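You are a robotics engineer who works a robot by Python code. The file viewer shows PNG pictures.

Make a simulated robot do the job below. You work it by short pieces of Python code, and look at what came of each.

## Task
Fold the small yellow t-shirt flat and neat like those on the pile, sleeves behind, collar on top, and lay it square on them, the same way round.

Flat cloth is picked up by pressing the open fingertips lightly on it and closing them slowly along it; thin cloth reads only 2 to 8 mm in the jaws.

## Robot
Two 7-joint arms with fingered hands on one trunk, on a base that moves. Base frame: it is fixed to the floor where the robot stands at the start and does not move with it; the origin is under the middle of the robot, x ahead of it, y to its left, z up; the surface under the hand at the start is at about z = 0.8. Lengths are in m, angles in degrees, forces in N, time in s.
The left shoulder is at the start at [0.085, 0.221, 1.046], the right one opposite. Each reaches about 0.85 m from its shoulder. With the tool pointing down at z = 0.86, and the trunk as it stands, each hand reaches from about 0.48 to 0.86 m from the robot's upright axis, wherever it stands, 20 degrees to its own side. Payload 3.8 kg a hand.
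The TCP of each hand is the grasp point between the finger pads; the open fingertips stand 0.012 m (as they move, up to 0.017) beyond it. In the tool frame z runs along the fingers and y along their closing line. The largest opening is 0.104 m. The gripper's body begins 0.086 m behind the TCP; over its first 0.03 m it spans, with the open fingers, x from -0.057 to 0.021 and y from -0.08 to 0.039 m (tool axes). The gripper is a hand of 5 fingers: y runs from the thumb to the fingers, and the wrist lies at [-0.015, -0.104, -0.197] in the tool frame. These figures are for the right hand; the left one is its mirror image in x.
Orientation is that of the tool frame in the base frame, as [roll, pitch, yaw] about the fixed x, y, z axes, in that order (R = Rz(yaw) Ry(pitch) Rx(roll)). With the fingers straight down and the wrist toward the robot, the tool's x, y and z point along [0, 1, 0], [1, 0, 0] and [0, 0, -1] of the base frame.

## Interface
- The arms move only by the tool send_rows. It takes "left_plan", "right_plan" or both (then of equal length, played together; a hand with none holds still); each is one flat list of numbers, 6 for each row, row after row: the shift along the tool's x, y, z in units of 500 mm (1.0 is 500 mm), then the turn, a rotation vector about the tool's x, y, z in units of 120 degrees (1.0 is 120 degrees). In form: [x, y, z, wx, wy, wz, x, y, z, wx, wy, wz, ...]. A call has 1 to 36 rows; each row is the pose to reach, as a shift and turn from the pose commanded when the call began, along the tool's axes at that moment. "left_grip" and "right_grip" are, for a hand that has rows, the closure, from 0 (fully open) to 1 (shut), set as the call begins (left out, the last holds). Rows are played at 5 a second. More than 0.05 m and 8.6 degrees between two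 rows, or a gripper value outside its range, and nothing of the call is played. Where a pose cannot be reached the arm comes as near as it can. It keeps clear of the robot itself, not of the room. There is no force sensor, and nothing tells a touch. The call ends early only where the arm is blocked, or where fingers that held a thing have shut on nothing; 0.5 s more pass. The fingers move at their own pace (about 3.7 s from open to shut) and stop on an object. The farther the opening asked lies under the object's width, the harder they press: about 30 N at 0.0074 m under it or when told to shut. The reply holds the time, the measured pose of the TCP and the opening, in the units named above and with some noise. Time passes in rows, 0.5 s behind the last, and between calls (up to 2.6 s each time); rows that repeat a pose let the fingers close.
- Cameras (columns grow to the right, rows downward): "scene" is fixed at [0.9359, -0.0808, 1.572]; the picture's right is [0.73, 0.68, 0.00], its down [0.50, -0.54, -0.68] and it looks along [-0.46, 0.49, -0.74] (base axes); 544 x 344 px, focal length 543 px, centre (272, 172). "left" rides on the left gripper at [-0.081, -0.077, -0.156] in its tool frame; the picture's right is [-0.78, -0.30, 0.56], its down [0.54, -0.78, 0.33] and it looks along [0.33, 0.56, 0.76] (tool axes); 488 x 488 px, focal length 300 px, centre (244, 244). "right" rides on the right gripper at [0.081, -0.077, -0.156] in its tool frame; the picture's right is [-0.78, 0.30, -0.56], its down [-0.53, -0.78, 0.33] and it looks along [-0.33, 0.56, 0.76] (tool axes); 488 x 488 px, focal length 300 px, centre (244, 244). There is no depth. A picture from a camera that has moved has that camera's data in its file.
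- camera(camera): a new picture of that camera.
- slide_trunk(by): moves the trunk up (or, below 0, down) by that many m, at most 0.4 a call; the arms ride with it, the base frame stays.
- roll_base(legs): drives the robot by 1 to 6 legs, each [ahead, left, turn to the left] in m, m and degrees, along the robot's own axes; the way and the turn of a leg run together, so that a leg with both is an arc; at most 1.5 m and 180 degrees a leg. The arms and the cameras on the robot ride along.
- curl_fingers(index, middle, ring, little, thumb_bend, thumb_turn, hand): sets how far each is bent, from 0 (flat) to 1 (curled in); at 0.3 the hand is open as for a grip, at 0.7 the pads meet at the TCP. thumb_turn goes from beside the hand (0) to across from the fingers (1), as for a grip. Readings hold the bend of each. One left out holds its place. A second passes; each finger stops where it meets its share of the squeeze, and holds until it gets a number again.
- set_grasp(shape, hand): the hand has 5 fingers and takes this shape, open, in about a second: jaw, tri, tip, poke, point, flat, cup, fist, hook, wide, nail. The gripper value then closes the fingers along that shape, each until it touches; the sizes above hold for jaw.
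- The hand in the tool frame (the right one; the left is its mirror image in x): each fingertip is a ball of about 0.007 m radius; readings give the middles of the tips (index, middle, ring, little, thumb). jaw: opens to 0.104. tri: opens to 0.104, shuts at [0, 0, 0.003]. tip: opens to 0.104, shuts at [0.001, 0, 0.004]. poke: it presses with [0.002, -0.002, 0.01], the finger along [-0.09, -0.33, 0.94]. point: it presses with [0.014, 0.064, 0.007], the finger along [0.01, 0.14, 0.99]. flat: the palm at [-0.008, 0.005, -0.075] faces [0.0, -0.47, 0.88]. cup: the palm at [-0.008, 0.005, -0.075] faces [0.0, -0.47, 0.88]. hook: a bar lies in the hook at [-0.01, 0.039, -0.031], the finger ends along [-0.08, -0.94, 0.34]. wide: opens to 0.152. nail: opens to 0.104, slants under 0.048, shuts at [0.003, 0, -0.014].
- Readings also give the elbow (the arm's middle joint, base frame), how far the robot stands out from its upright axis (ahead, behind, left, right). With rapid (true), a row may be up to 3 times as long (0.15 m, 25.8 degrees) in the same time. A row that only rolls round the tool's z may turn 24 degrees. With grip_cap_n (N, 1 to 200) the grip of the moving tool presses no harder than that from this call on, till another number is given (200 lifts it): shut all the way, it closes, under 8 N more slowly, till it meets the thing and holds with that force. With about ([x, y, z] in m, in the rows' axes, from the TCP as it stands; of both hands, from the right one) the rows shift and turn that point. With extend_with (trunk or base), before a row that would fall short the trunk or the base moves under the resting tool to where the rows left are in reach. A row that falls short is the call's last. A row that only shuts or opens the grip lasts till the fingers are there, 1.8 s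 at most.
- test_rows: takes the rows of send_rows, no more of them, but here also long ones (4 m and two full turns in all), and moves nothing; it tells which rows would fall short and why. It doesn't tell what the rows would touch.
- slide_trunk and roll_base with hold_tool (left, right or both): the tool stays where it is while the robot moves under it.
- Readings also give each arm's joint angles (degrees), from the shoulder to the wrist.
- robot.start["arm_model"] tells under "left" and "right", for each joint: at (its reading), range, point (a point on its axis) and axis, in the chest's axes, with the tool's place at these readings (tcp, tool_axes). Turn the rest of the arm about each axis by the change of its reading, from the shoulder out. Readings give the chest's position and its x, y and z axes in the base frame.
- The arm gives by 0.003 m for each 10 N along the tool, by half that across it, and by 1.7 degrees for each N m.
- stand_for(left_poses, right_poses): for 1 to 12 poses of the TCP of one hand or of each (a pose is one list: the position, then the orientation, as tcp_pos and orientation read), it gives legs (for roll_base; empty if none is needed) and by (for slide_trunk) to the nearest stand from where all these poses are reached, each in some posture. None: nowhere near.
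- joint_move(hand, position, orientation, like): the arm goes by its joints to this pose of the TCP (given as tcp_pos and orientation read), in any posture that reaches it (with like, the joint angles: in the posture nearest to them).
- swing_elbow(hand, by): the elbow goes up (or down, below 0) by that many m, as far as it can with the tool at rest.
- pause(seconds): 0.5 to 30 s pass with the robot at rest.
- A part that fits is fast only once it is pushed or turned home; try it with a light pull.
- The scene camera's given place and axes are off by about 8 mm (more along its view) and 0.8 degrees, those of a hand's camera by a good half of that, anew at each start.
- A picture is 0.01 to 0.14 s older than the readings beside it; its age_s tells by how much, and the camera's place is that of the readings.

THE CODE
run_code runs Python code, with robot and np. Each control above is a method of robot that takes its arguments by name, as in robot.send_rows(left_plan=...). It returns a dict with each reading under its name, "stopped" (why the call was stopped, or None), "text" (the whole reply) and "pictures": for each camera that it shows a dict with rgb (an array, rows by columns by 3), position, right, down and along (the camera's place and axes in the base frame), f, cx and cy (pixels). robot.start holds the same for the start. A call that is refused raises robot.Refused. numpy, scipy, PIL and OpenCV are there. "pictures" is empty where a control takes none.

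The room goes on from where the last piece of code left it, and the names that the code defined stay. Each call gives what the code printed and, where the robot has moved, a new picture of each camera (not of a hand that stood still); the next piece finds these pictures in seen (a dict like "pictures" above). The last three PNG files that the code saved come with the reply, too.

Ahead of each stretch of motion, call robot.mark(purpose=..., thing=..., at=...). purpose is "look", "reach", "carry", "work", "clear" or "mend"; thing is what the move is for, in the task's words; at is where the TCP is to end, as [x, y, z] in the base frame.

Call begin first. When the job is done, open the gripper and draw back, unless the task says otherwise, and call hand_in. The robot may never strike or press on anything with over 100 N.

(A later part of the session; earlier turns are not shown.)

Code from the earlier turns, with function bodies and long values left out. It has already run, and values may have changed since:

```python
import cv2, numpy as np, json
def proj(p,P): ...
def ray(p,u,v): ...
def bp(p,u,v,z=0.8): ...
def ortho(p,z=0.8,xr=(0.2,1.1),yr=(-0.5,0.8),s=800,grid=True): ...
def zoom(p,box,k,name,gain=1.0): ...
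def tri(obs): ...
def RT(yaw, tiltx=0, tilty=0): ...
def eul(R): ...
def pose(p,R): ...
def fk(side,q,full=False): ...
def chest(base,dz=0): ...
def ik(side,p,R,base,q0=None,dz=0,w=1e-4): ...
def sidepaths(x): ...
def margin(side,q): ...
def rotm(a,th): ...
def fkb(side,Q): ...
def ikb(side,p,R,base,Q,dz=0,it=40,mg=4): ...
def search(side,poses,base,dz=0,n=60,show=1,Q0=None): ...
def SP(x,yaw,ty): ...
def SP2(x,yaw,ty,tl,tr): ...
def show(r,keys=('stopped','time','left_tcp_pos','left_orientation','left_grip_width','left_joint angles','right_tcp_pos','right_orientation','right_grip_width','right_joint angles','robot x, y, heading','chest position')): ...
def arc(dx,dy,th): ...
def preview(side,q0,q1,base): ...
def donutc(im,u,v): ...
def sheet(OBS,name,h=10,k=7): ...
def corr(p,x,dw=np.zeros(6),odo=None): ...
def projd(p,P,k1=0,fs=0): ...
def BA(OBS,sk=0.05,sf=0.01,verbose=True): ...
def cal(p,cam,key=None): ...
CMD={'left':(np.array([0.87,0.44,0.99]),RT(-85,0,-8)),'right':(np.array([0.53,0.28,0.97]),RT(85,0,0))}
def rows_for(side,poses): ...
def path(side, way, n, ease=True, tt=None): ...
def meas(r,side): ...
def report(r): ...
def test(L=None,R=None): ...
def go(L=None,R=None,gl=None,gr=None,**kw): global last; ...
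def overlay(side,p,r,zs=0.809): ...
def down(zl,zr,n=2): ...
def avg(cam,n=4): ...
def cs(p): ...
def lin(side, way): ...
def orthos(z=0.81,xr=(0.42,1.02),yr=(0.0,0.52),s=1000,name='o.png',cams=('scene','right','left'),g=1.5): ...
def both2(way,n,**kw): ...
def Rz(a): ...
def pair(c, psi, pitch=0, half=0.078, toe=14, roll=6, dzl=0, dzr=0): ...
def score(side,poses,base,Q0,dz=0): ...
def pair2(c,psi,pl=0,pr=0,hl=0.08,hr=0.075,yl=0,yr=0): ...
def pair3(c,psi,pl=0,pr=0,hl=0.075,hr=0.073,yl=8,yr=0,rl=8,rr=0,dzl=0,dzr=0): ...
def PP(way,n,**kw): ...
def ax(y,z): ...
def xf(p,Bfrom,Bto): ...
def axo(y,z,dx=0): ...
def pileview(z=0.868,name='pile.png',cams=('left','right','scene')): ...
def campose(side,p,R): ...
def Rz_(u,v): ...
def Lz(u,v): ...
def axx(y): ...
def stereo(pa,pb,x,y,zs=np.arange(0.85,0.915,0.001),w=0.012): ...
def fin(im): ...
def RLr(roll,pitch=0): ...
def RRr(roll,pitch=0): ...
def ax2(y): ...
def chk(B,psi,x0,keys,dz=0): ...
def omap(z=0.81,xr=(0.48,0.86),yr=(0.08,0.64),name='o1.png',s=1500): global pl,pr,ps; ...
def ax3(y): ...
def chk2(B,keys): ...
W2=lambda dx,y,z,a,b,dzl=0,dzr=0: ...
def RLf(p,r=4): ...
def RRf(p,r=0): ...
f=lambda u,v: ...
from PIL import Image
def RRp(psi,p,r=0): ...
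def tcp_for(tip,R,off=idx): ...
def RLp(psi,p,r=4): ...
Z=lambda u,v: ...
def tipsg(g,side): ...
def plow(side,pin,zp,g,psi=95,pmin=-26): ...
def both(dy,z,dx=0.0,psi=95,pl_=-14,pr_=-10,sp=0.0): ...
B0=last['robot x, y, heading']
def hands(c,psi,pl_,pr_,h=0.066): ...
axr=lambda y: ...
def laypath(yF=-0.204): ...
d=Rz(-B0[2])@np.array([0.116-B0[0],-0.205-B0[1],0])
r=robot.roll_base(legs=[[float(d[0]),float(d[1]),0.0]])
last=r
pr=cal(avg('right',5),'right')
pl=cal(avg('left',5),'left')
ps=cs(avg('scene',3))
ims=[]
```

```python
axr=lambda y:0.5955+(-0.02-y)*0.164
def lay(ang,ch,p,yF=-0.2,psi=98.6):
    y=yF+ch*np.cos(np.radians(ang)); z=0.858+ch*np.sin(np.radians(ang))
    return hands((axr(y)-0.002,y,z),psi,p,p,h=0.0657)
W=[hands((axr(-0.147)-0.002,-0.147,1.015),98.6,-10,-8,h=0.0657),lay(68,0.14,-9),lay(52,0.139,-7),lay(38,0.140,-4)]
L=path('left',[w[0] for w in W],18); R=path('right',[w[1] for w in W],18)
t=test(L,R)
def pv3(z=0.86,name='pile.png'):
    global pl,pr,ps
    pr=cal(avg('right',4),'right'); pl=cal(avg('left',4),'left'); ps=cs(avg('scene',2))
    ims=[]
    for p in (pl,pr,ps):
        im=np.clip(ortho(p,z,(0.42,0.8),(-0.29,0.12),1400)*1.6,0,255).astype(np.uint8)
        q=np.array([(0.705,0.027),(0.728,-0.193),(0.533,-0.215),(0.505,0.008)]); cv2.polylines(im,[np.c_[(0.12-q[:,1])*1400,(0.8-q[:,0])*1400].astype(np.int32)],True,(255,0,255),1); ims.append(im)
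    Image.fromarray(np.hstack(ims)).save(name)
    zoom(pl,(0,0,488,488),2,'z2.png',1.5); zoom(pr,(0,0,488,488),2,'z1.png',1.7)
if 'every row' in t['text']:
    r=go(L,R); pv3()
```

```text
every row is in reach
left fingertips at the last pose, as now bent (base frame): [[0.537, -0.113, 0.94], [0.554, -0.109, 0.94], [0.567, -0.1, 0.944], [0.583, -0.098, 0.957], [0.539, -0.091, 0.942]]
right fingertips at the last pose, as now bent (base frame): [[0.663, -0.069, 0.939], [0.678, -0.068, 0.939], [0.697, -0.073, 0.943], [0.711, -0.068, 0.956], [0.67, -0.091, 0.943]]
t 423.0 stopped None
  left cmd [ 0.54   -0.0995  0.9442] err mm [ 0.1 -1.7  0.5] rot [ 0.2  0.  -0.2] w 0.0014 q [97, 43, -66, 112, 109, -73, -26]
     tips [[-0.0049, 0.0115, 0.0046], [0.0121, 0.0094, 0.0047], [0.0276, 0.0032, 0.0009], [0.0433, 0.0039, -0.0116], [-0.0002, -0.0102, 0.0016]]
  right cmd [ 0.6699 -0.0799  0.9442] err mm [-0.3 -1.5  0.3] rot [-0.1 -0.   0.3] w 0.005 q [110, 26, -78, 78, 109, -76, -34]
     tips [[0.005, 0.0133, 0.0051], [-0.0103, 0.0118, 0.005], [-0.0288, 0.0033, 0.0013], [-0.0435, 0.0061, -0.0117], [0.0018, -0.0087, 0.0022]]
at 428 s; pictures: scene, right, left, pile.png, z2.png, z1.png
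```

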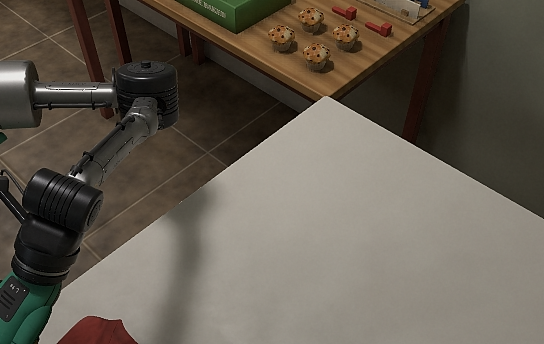

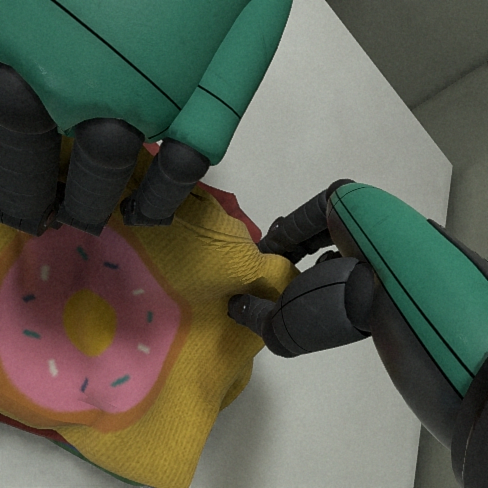

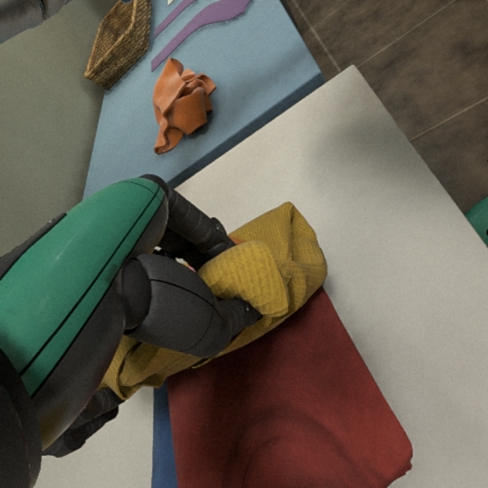

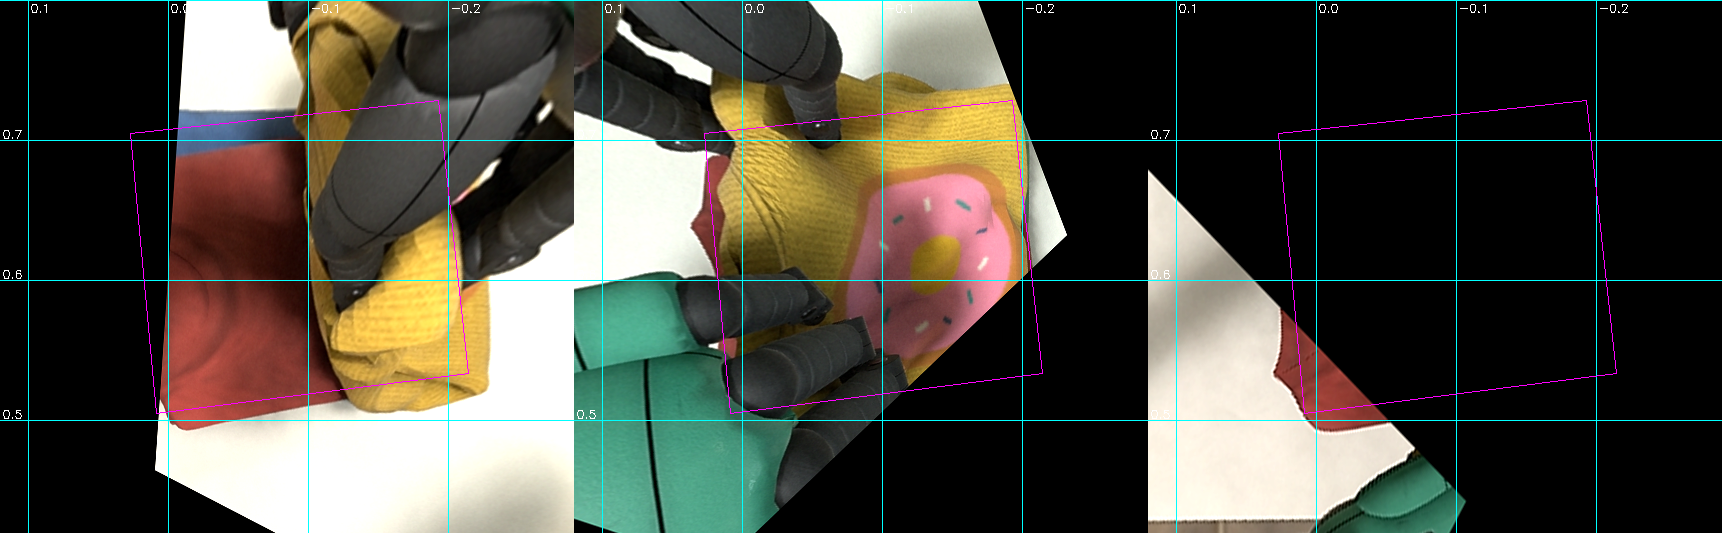

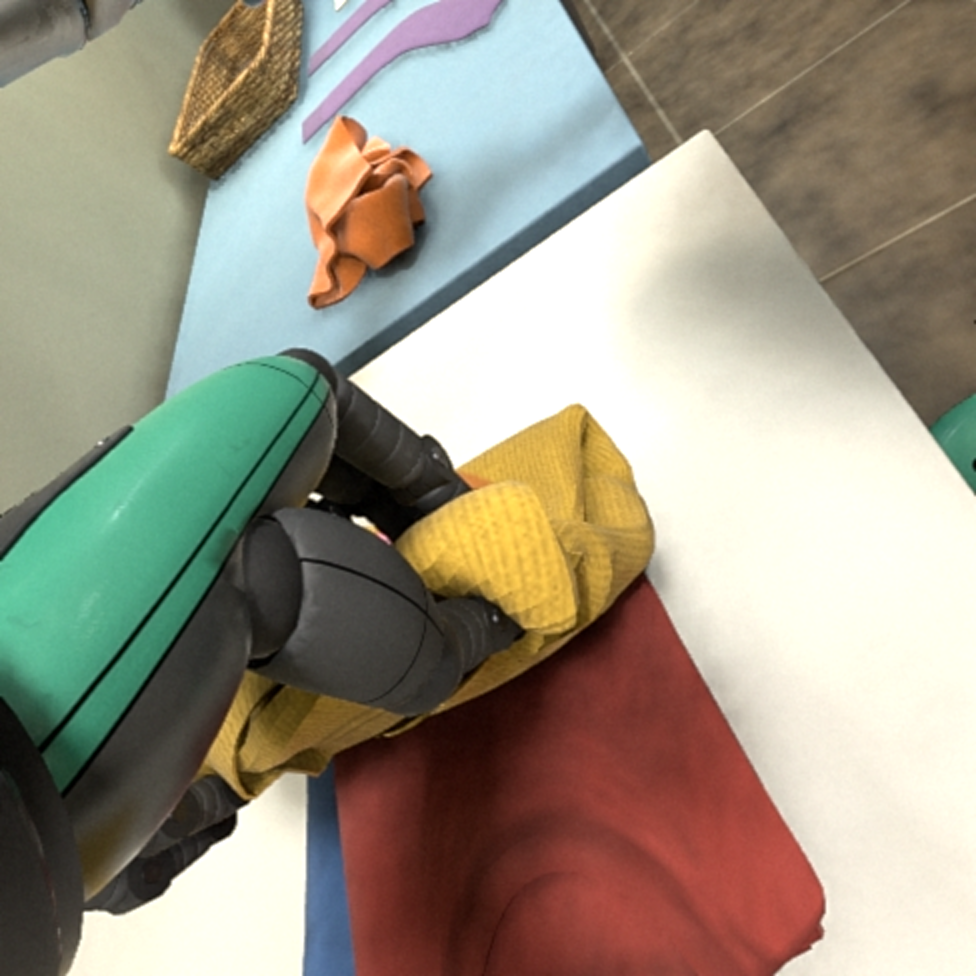

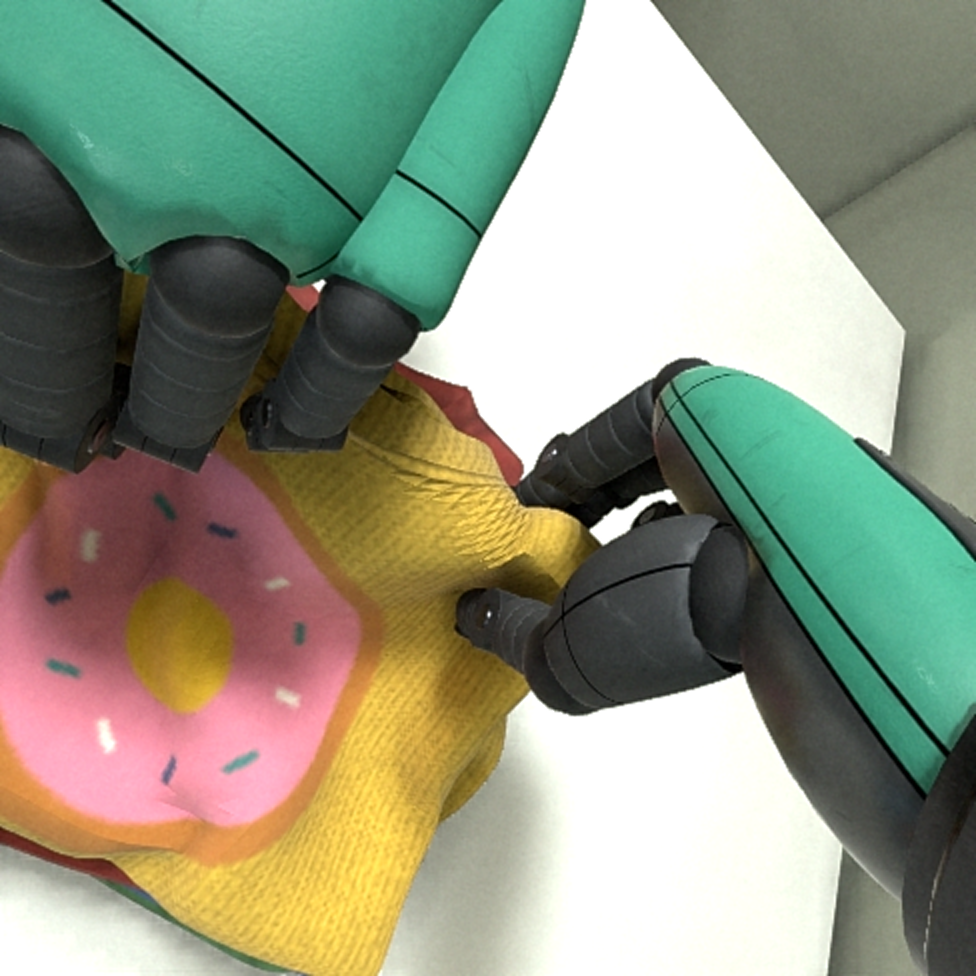

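```python
W=[lay(24,0.146,0),lay(10.5,0.152,4)]
L=path('left',[w[0] for w in W],10); R=path('right',[w[1] for w in W],10)
t=test(L,R)
if 'every row' in t['text']:
    r=go(L,R); pv3(0.865)
```

```text
every row is in reach
left fingertips at the last pose, as now bent (base frame): [[0.53, -0.073, 0.88], [0.548, -0.069, 0.881], [0.561, -0.061, 0.885], [0.577, -0.061, 0.898], [0.532, -0.052, 0.885]]
right fingertips at the last pose, as now bent (base frame): [[0.657, -0.029, 0.882], [0.672, -0.028, 0.882], [0.691, -0.034, 0.885], [0.705, -0.031, 0.899], [0.663, -0.051, 0.884]]
t 433.9 stopped None
  left cmd [ 0.5335 -0.0604  0.8857] err mm [-0.  -1.9  1.4] rot [ 0.   0.  -0.3] w 0.0003 q [95, 48, -71, 115, 104, -74, -29]
     tips [[-0.0068, 0.0099, 0.0046], [0.0129, 0.008, 0.0041], [0.0276, 0.0032, 0.0009], [0.0428, 0.0024, -0.0119], [-0.0005, -0.0104, 0.003]]
  right cmd [ 0.6635 -0.0407  0.8857] err mm [-0.5 -1.7  1.5] rot [-0.3  0.1  0.1] w 0.0039 q [102, 26, -79, 80, 108, -64, -36]
     tips [[0.0042, 0.0141, 0.0051], [-0.0113, 0.0117, 0.0049], [-0.0288, 0.0033, 0.0013], [-0.0421, 0.005, -0.0125], [0.0012, -0.0085, 0.0022]]
at 439 s; pictures: scene, right, left, pile.png, z2.png, z1.png
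```

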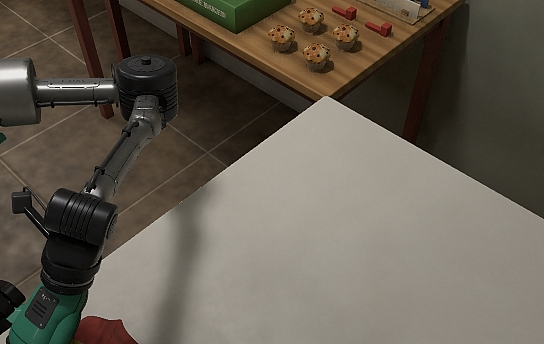

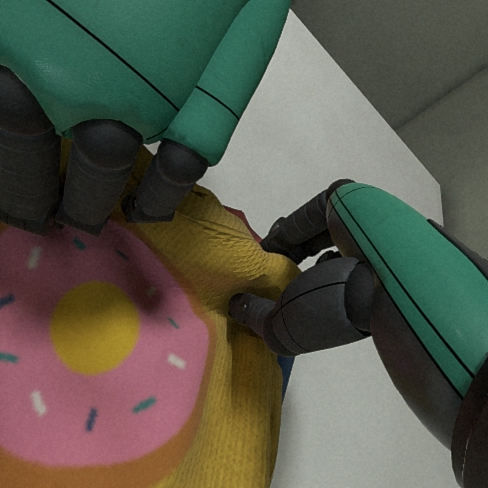

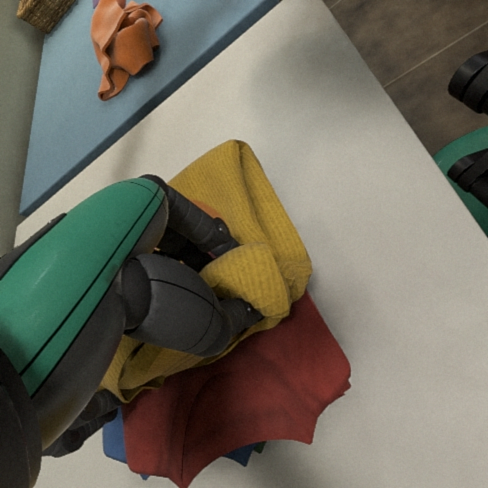

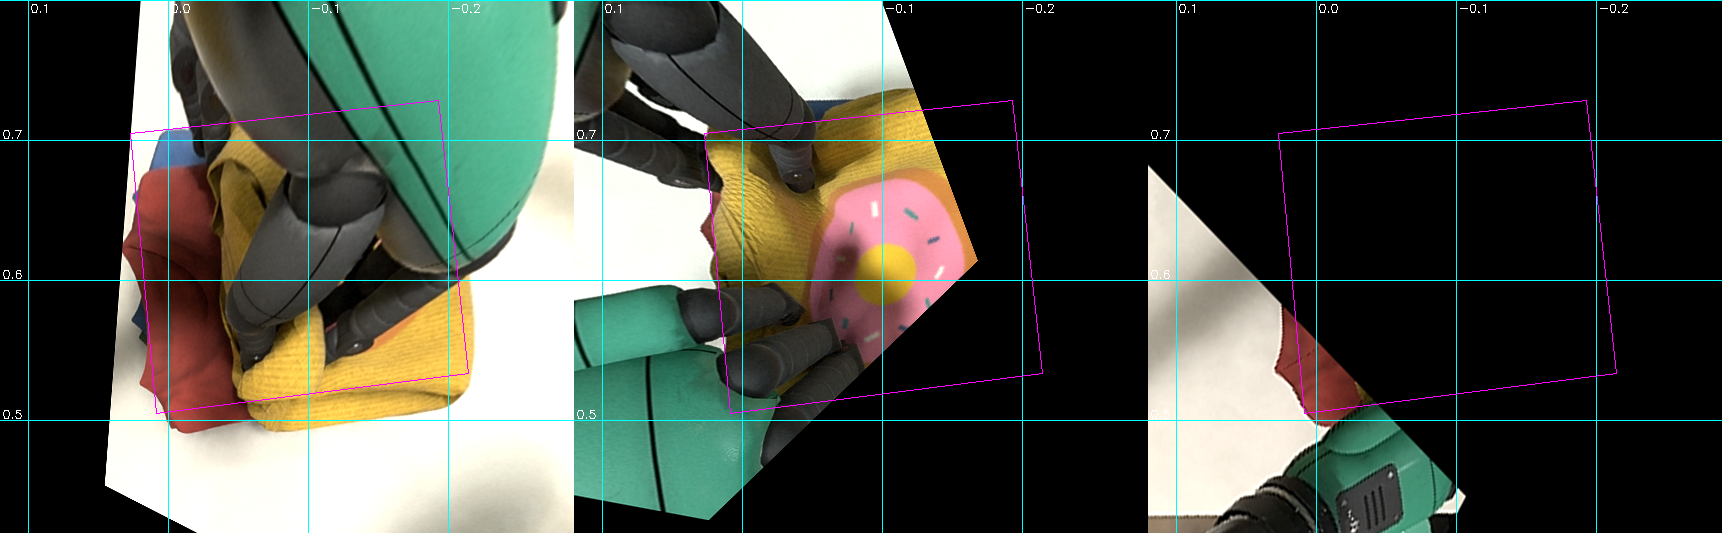

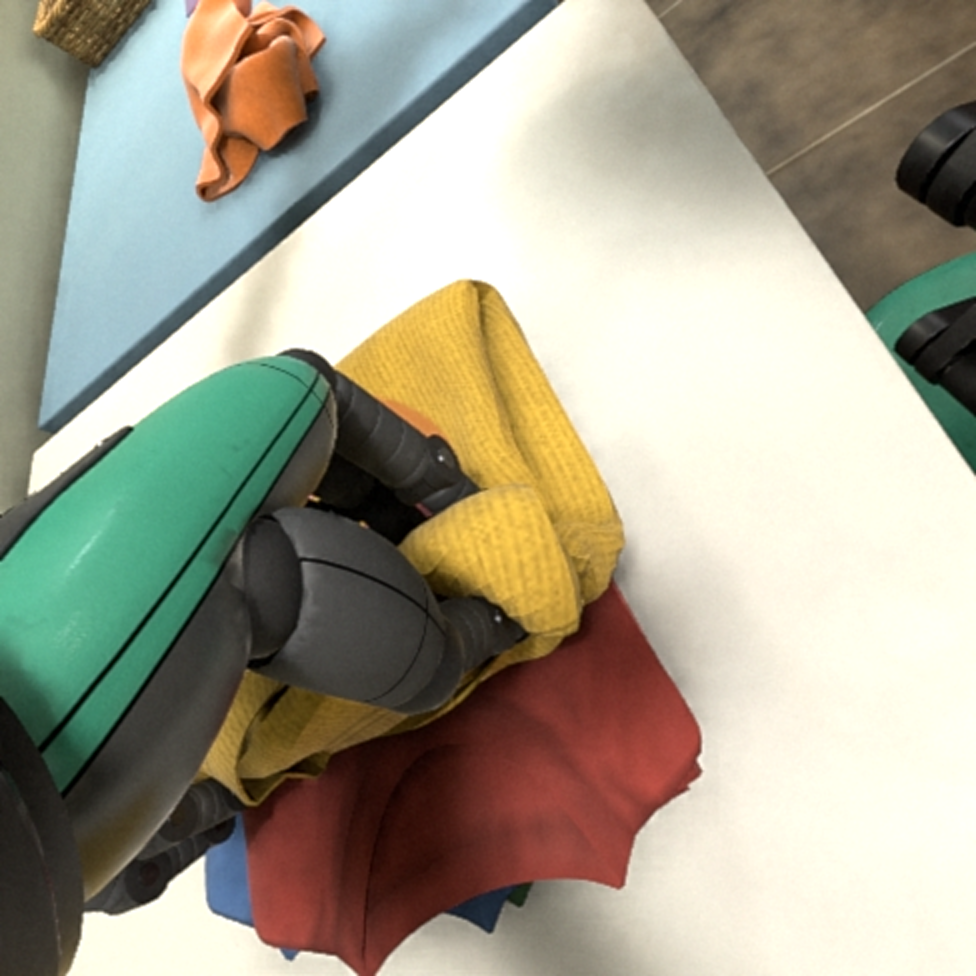

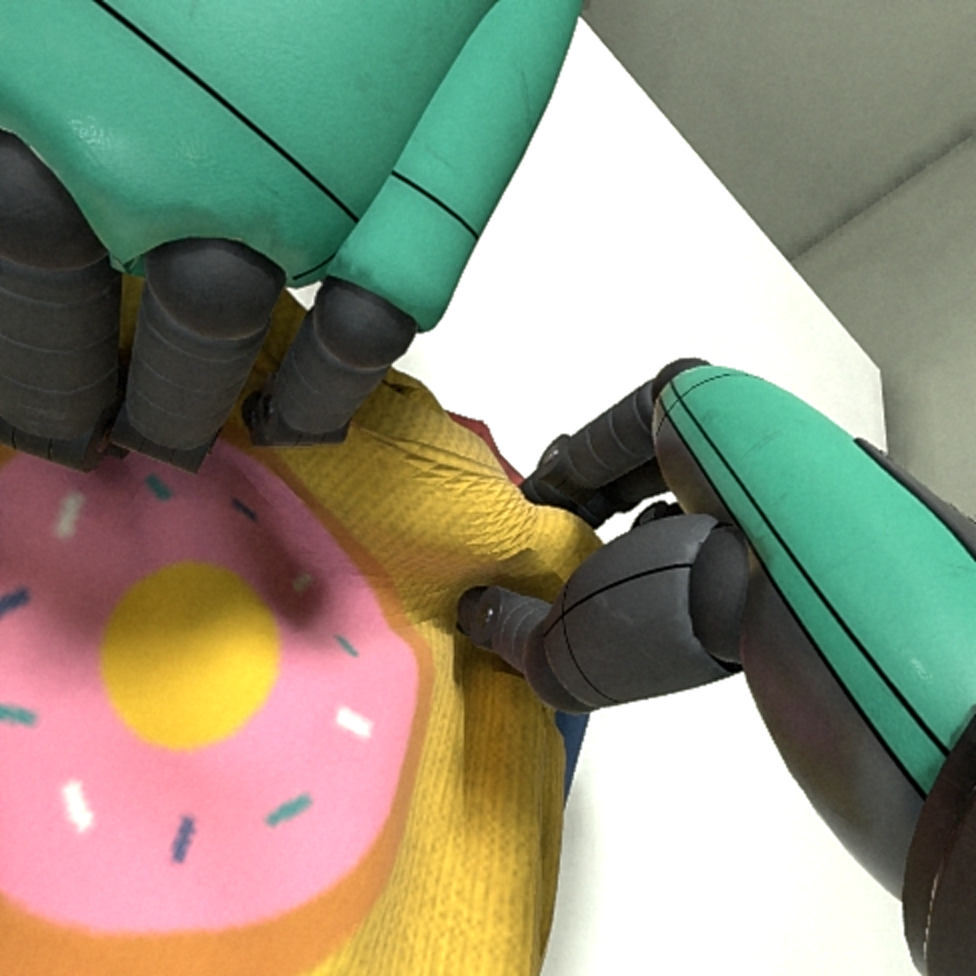

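```python
pL,RL_=CMD['left']; pR,RR_=CMD['right']
u=Rz(98.6)@np.array([1,0,0])
L=lin('left',[(2,pL+[0,0,0.011],RL_)]); R=lin('right',[(2,pR+[0,0,0.011],RR_)])
L2=[(pL+u*0.042*i/11+[0,0,0.011+0.008*i/11],RL_) for i in range(1,12)]; R2=[(pR+u*0.042*i/11+[0,0,0.011+0.008*i/11],RR_) for i in range(1,12)]
t=test(L+L2,R+R2)
if 'every row' in t['text']:
    robot.mark(purpose='clear',thing='small yellow t-shirt (let go on the pile)',at=[float(v) for v in L2[-1][0]])
    r=go(L+L2,R+R2,0.1,0.1); pv3(0.875)
```

```text
every row is in reach
left fingertips at the last pose, as now bent (base frame): [[0.521, -0.031, 0.899], [0.541, -0.026, 0.899], [0.555, -0.02, 0.904], [0.57, -0.017, 0.917], [0.525, -0.01, 0.903]]
right fingertips at the last pose, as now bent (base frame): [[0.651, 0.013, 0.901], [0.666, 0.014, 0.901], [0.684, 0.008, 0.904], [0.699, 0.01, 0.918], [0.657, -0.009, 0.903]]
t 445.3 stopped None
  left cmd [ 0.5273 -0.0188  0.9047] err mm [-0.1 -1.6  0.5] rot [ 0.   0.  -0.2] w 0.0927 q [95, 54, -67, 115, 109, -78, -33]
     tips [[-0.0061, 0.0548, 0.0047], [0.0112, 0.0536, 0.0035], [0.0274, 0.0545, -0.0002], [0.0425, 0.0535, -0.0178], [0.0006, -0.0547, 0.0032]]
  right cmd [6.572e-01 8.000e-04 9.047e-01] err mm [ 0.2 -1.   0.4] rot [-0.1 -0.3  0.1] w 0.0918 q [104, 18, -79, 75, 107, -64, -34]
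     tips [[0.0063, 0.0536, 0.0039], [-0.0114, 0.0538, 0.0036], [-0.0266, 0.0548, 0.0], [-0.0425, 0.0538, -0.017], [-0.0002, -0.0548, 0.0025]]
at 446 s; pictures: scene, right, left, pile.png, z2.png, z1.png
```

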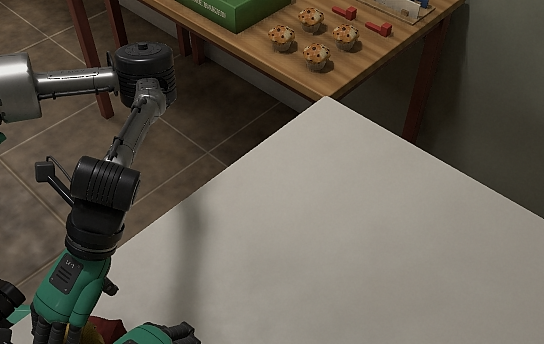

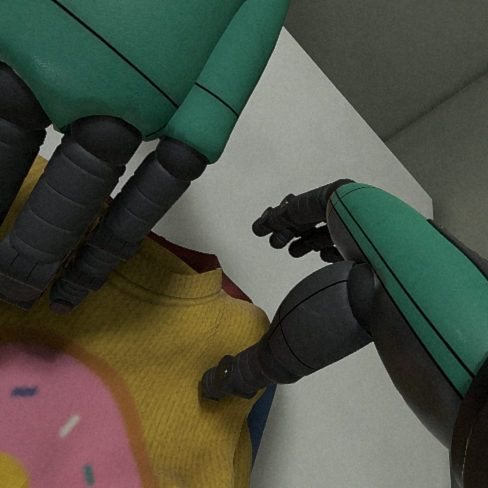

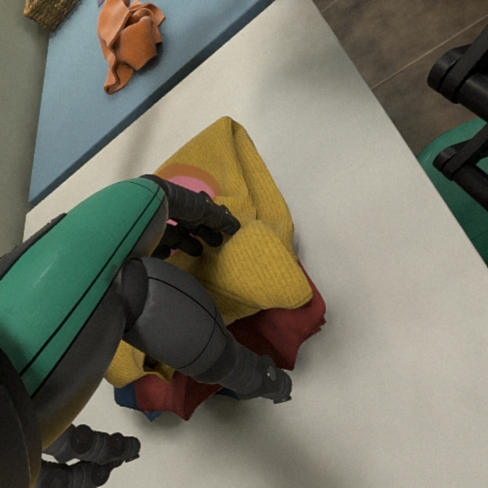

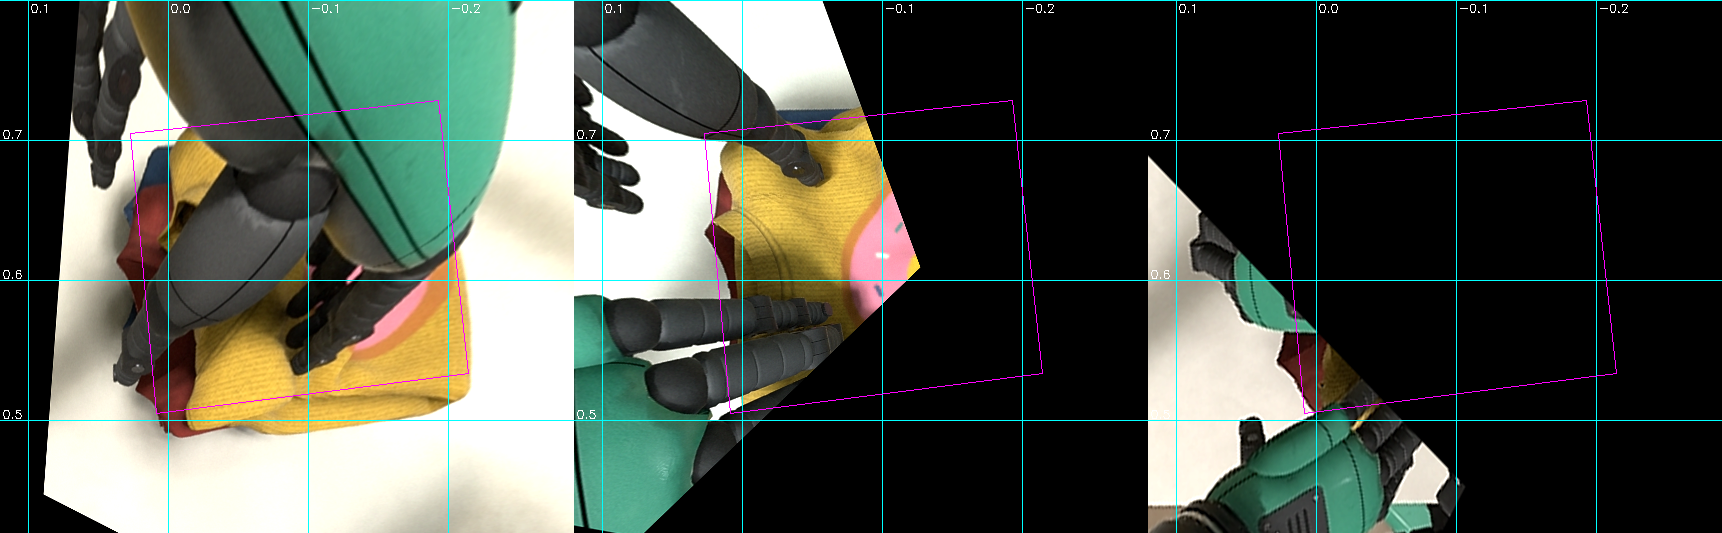

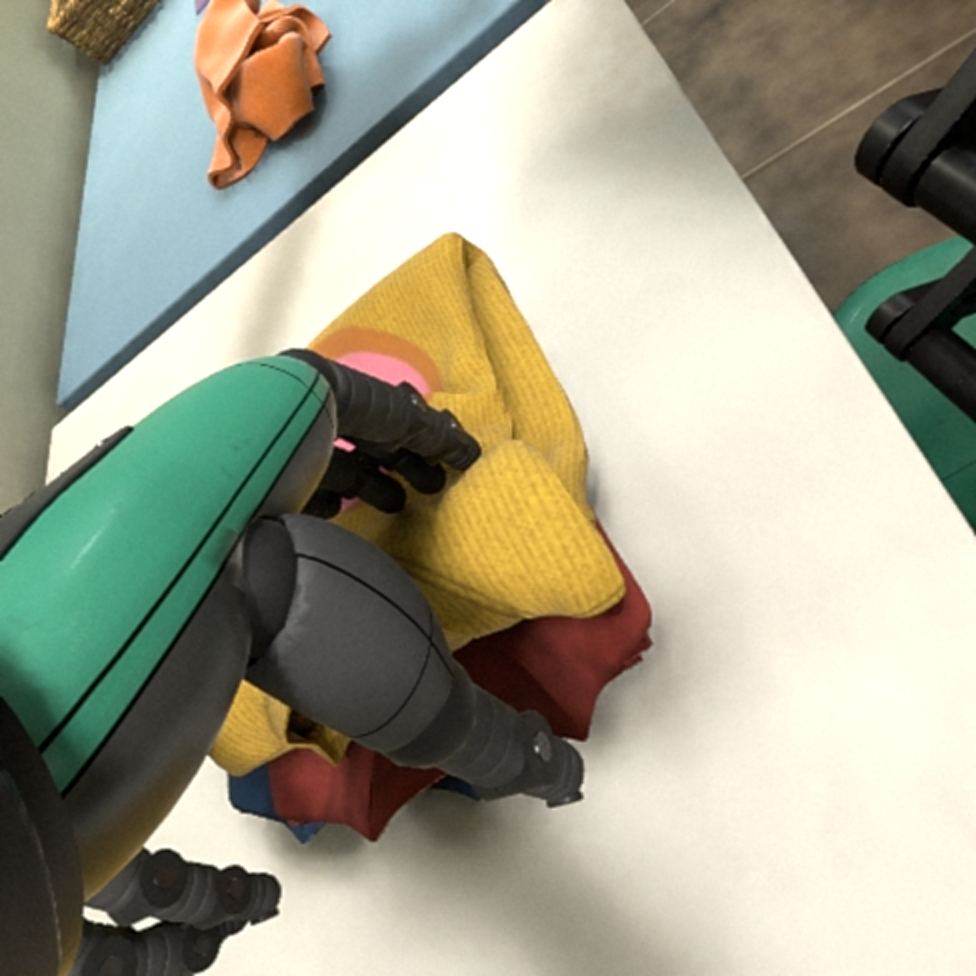

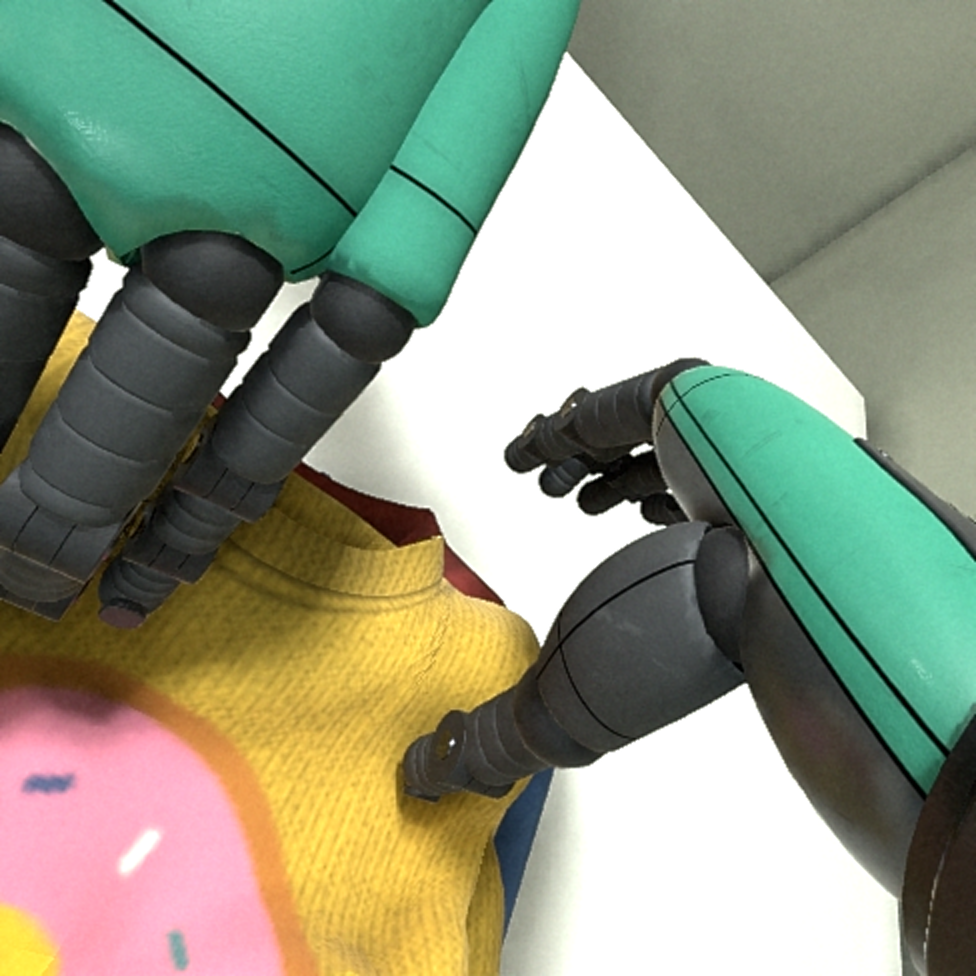

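```python
pL,RL_=CMD['left']; pR,RR_=CMD['right']
L=path('left',[(pL+[0,0.005,0.03],RL_),(pL+[0.0,0.075,0.06],RLp(98,-10,0))],10); R=path('right',[(pR+[0,0,0.03],RR_),(pR+[0.06,-0.02,0.075],RRp(98,0))],10)
t=test(L,R)
if 'every row' in t['text']:
    r=go(L,R); pv3(0.875)
```

```text
every row is in reach
left fingertips at the last pose, as now bent (base frame): [[0.529, 0.0, 0.97], [0.546, 0.003, 0.97], [0.562, 0.005, 0.974], [0.577, 0.011, 0.991], [0.52, 0.108, 0.953]]
right fingertips at the last pose, as now bent (base frame): [[0.704, 0.032, 0.976], [0.72, 0.035, 0.976], [0.736, 0.038, 0.98], [0.752, 0.038, 0.997], [0.725, -0.075, 0.977]]
t 448.0 stopped None
  left cmd [0.5273 0.0562 0.9647] err mm [ 0.2 -1.5  0. ] rot [ 0.2  0.1 -0.2] w 0.0927 q [92, 66, -58, 108, 127, -81, -50]
     tips [[-0.0061, 0.0548, 0.0047], [0.0112, 0.0536, 0.0035], [0.0274, 0.0545, -0.0002], [0.0425, 0.0535, -0.0178], [0.0006, -0.0547, 0.0032]]
  right cmd [ 0.7172 -0.0192  0.9797] err mm [-0.2 -1.4 -0.6] rot [-0.1  0.2  0.2] w 0.0918 q [113, 9, -76, 49, 111, -80, -44]
     tips [[0.0063, 0.0536, 0.0039], [-0.0114, 0.0538, 0.0036], [-0.0266, 0.0548, 0.0], [-0.0425, 0.0538, -0.017], [-0.0002, -0.0548, 0.0025]]
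at 448 s; pictures: scene, right, left, pile.png, z2.png, z1.png
```

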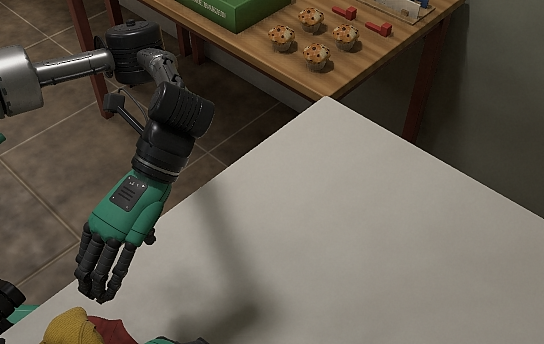

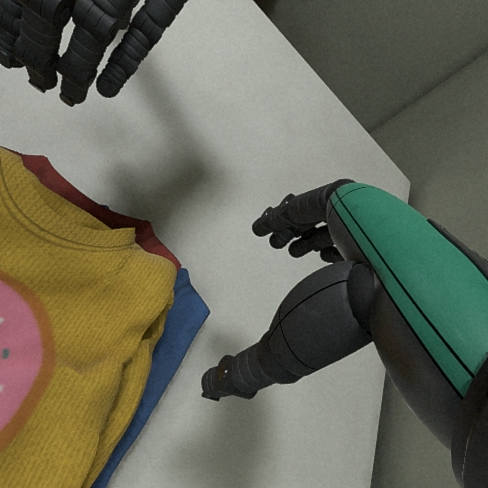

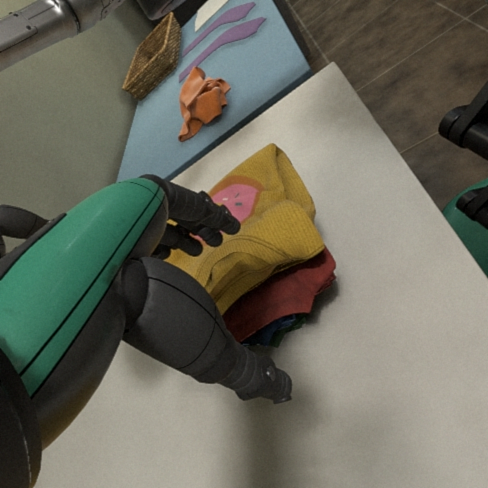

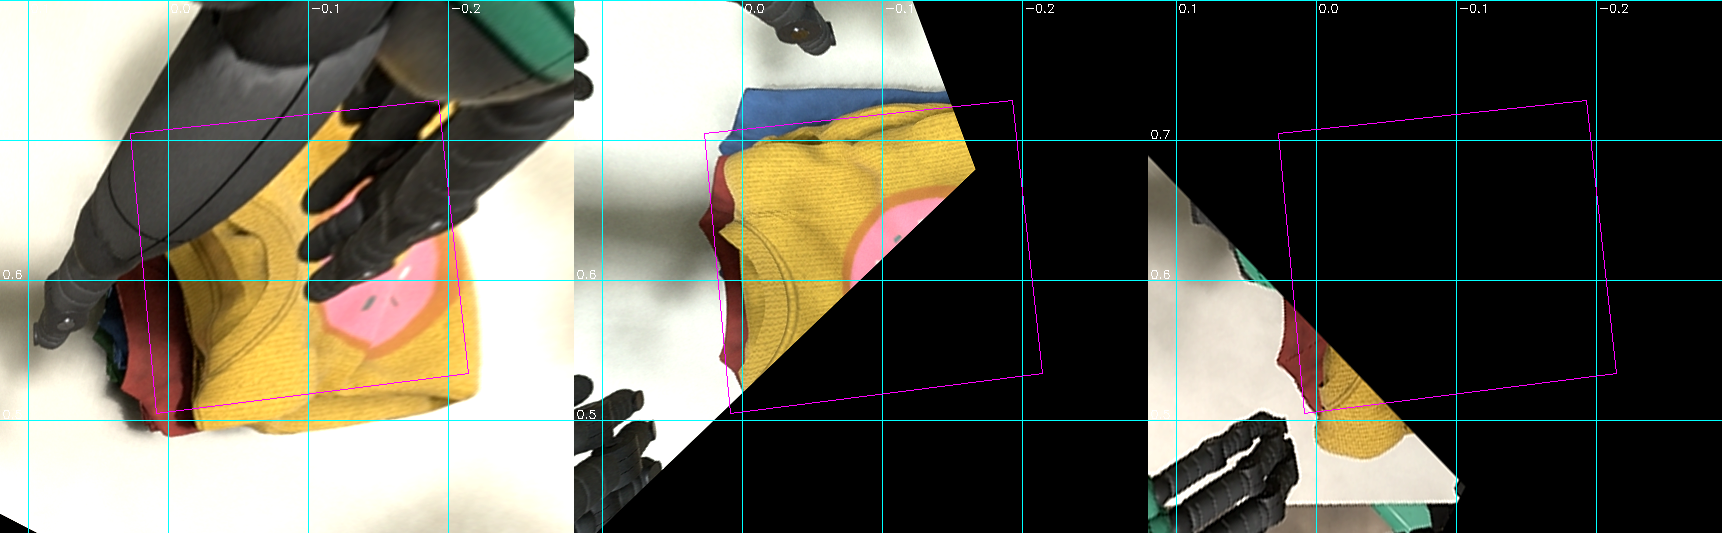

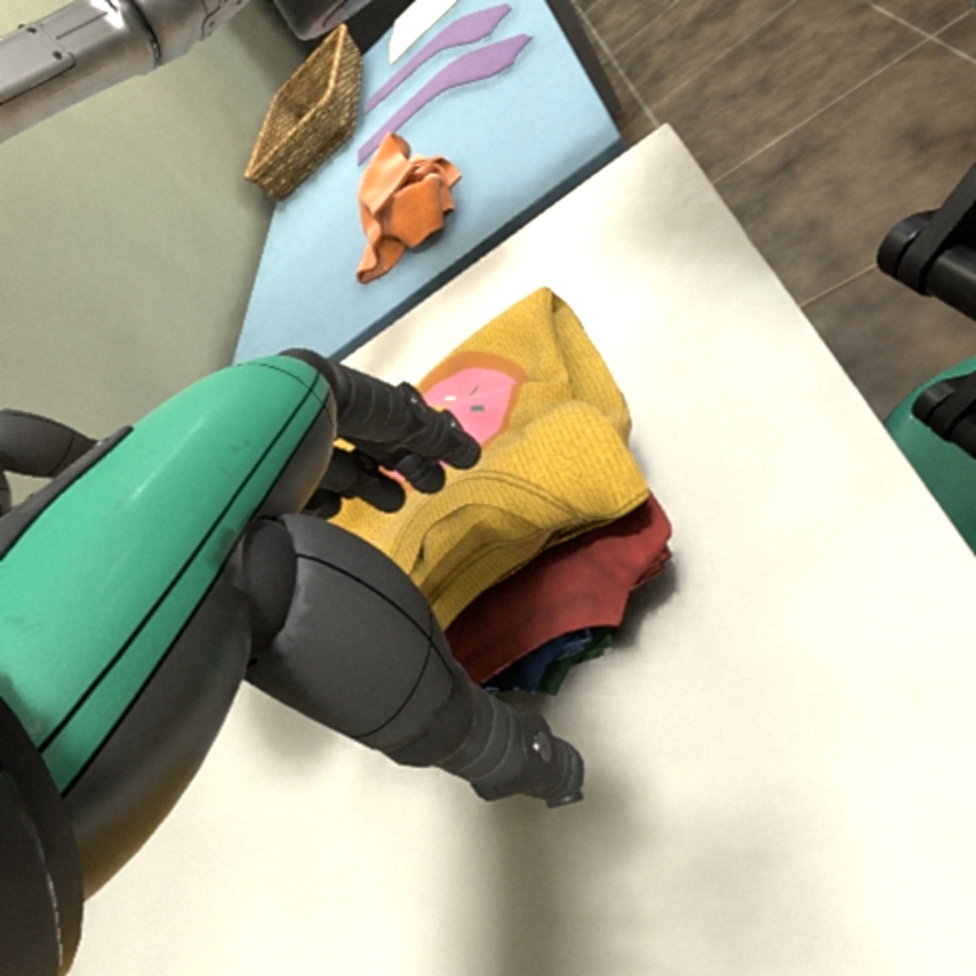

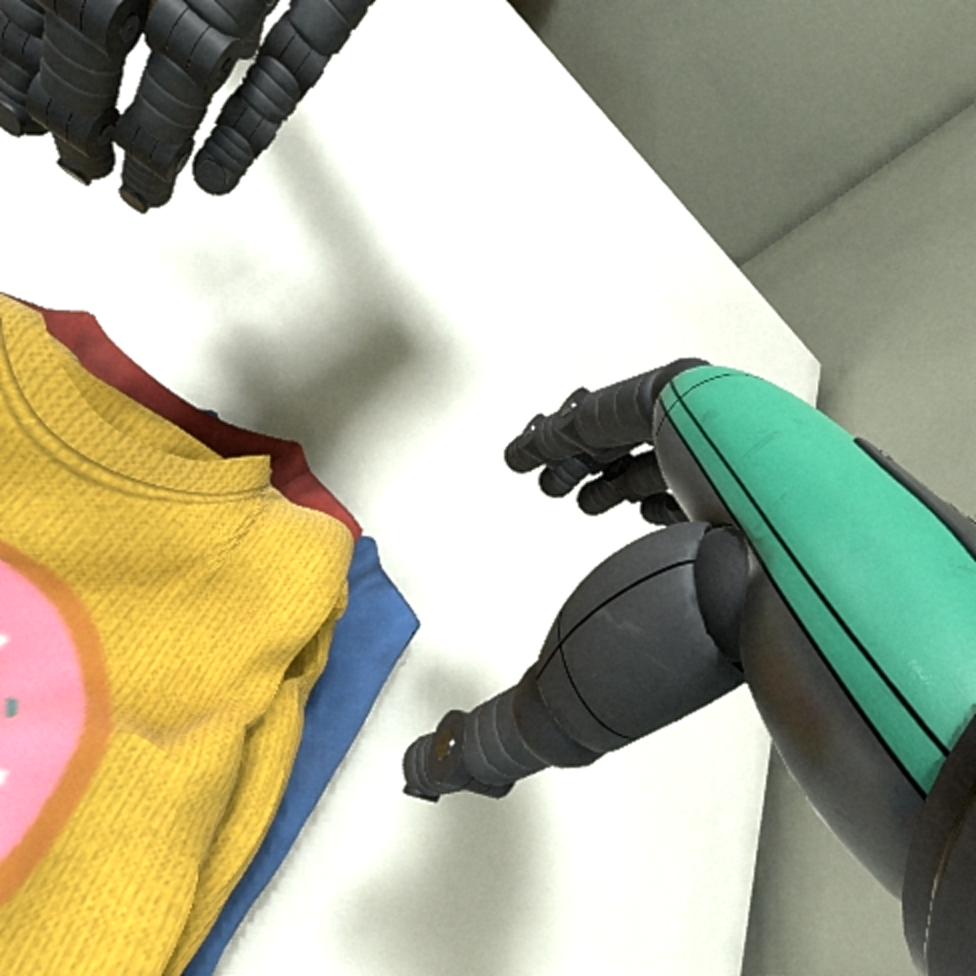

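```python
pr=cal(avg('right',8),'right'); pl=cal(avg('left',8),'left'); ps=cs(avg('scene',6))
zoom(pl,(150,130,360,360),5,'z2.png',1.7)
zoom(pr,(0,130,240,480),4,'z1.png',1.7)
zoom(ps,(20,280,160,344),8,'z3.png',1.8)
print(pl['position'],pr['position'])
```

```text
[0.43376099 0.1458065  1.10459518] [ 0.64795986 -0.11191706  1.13316158]
at 448 s; pictures: z2.png, z1.png, z3.png
```

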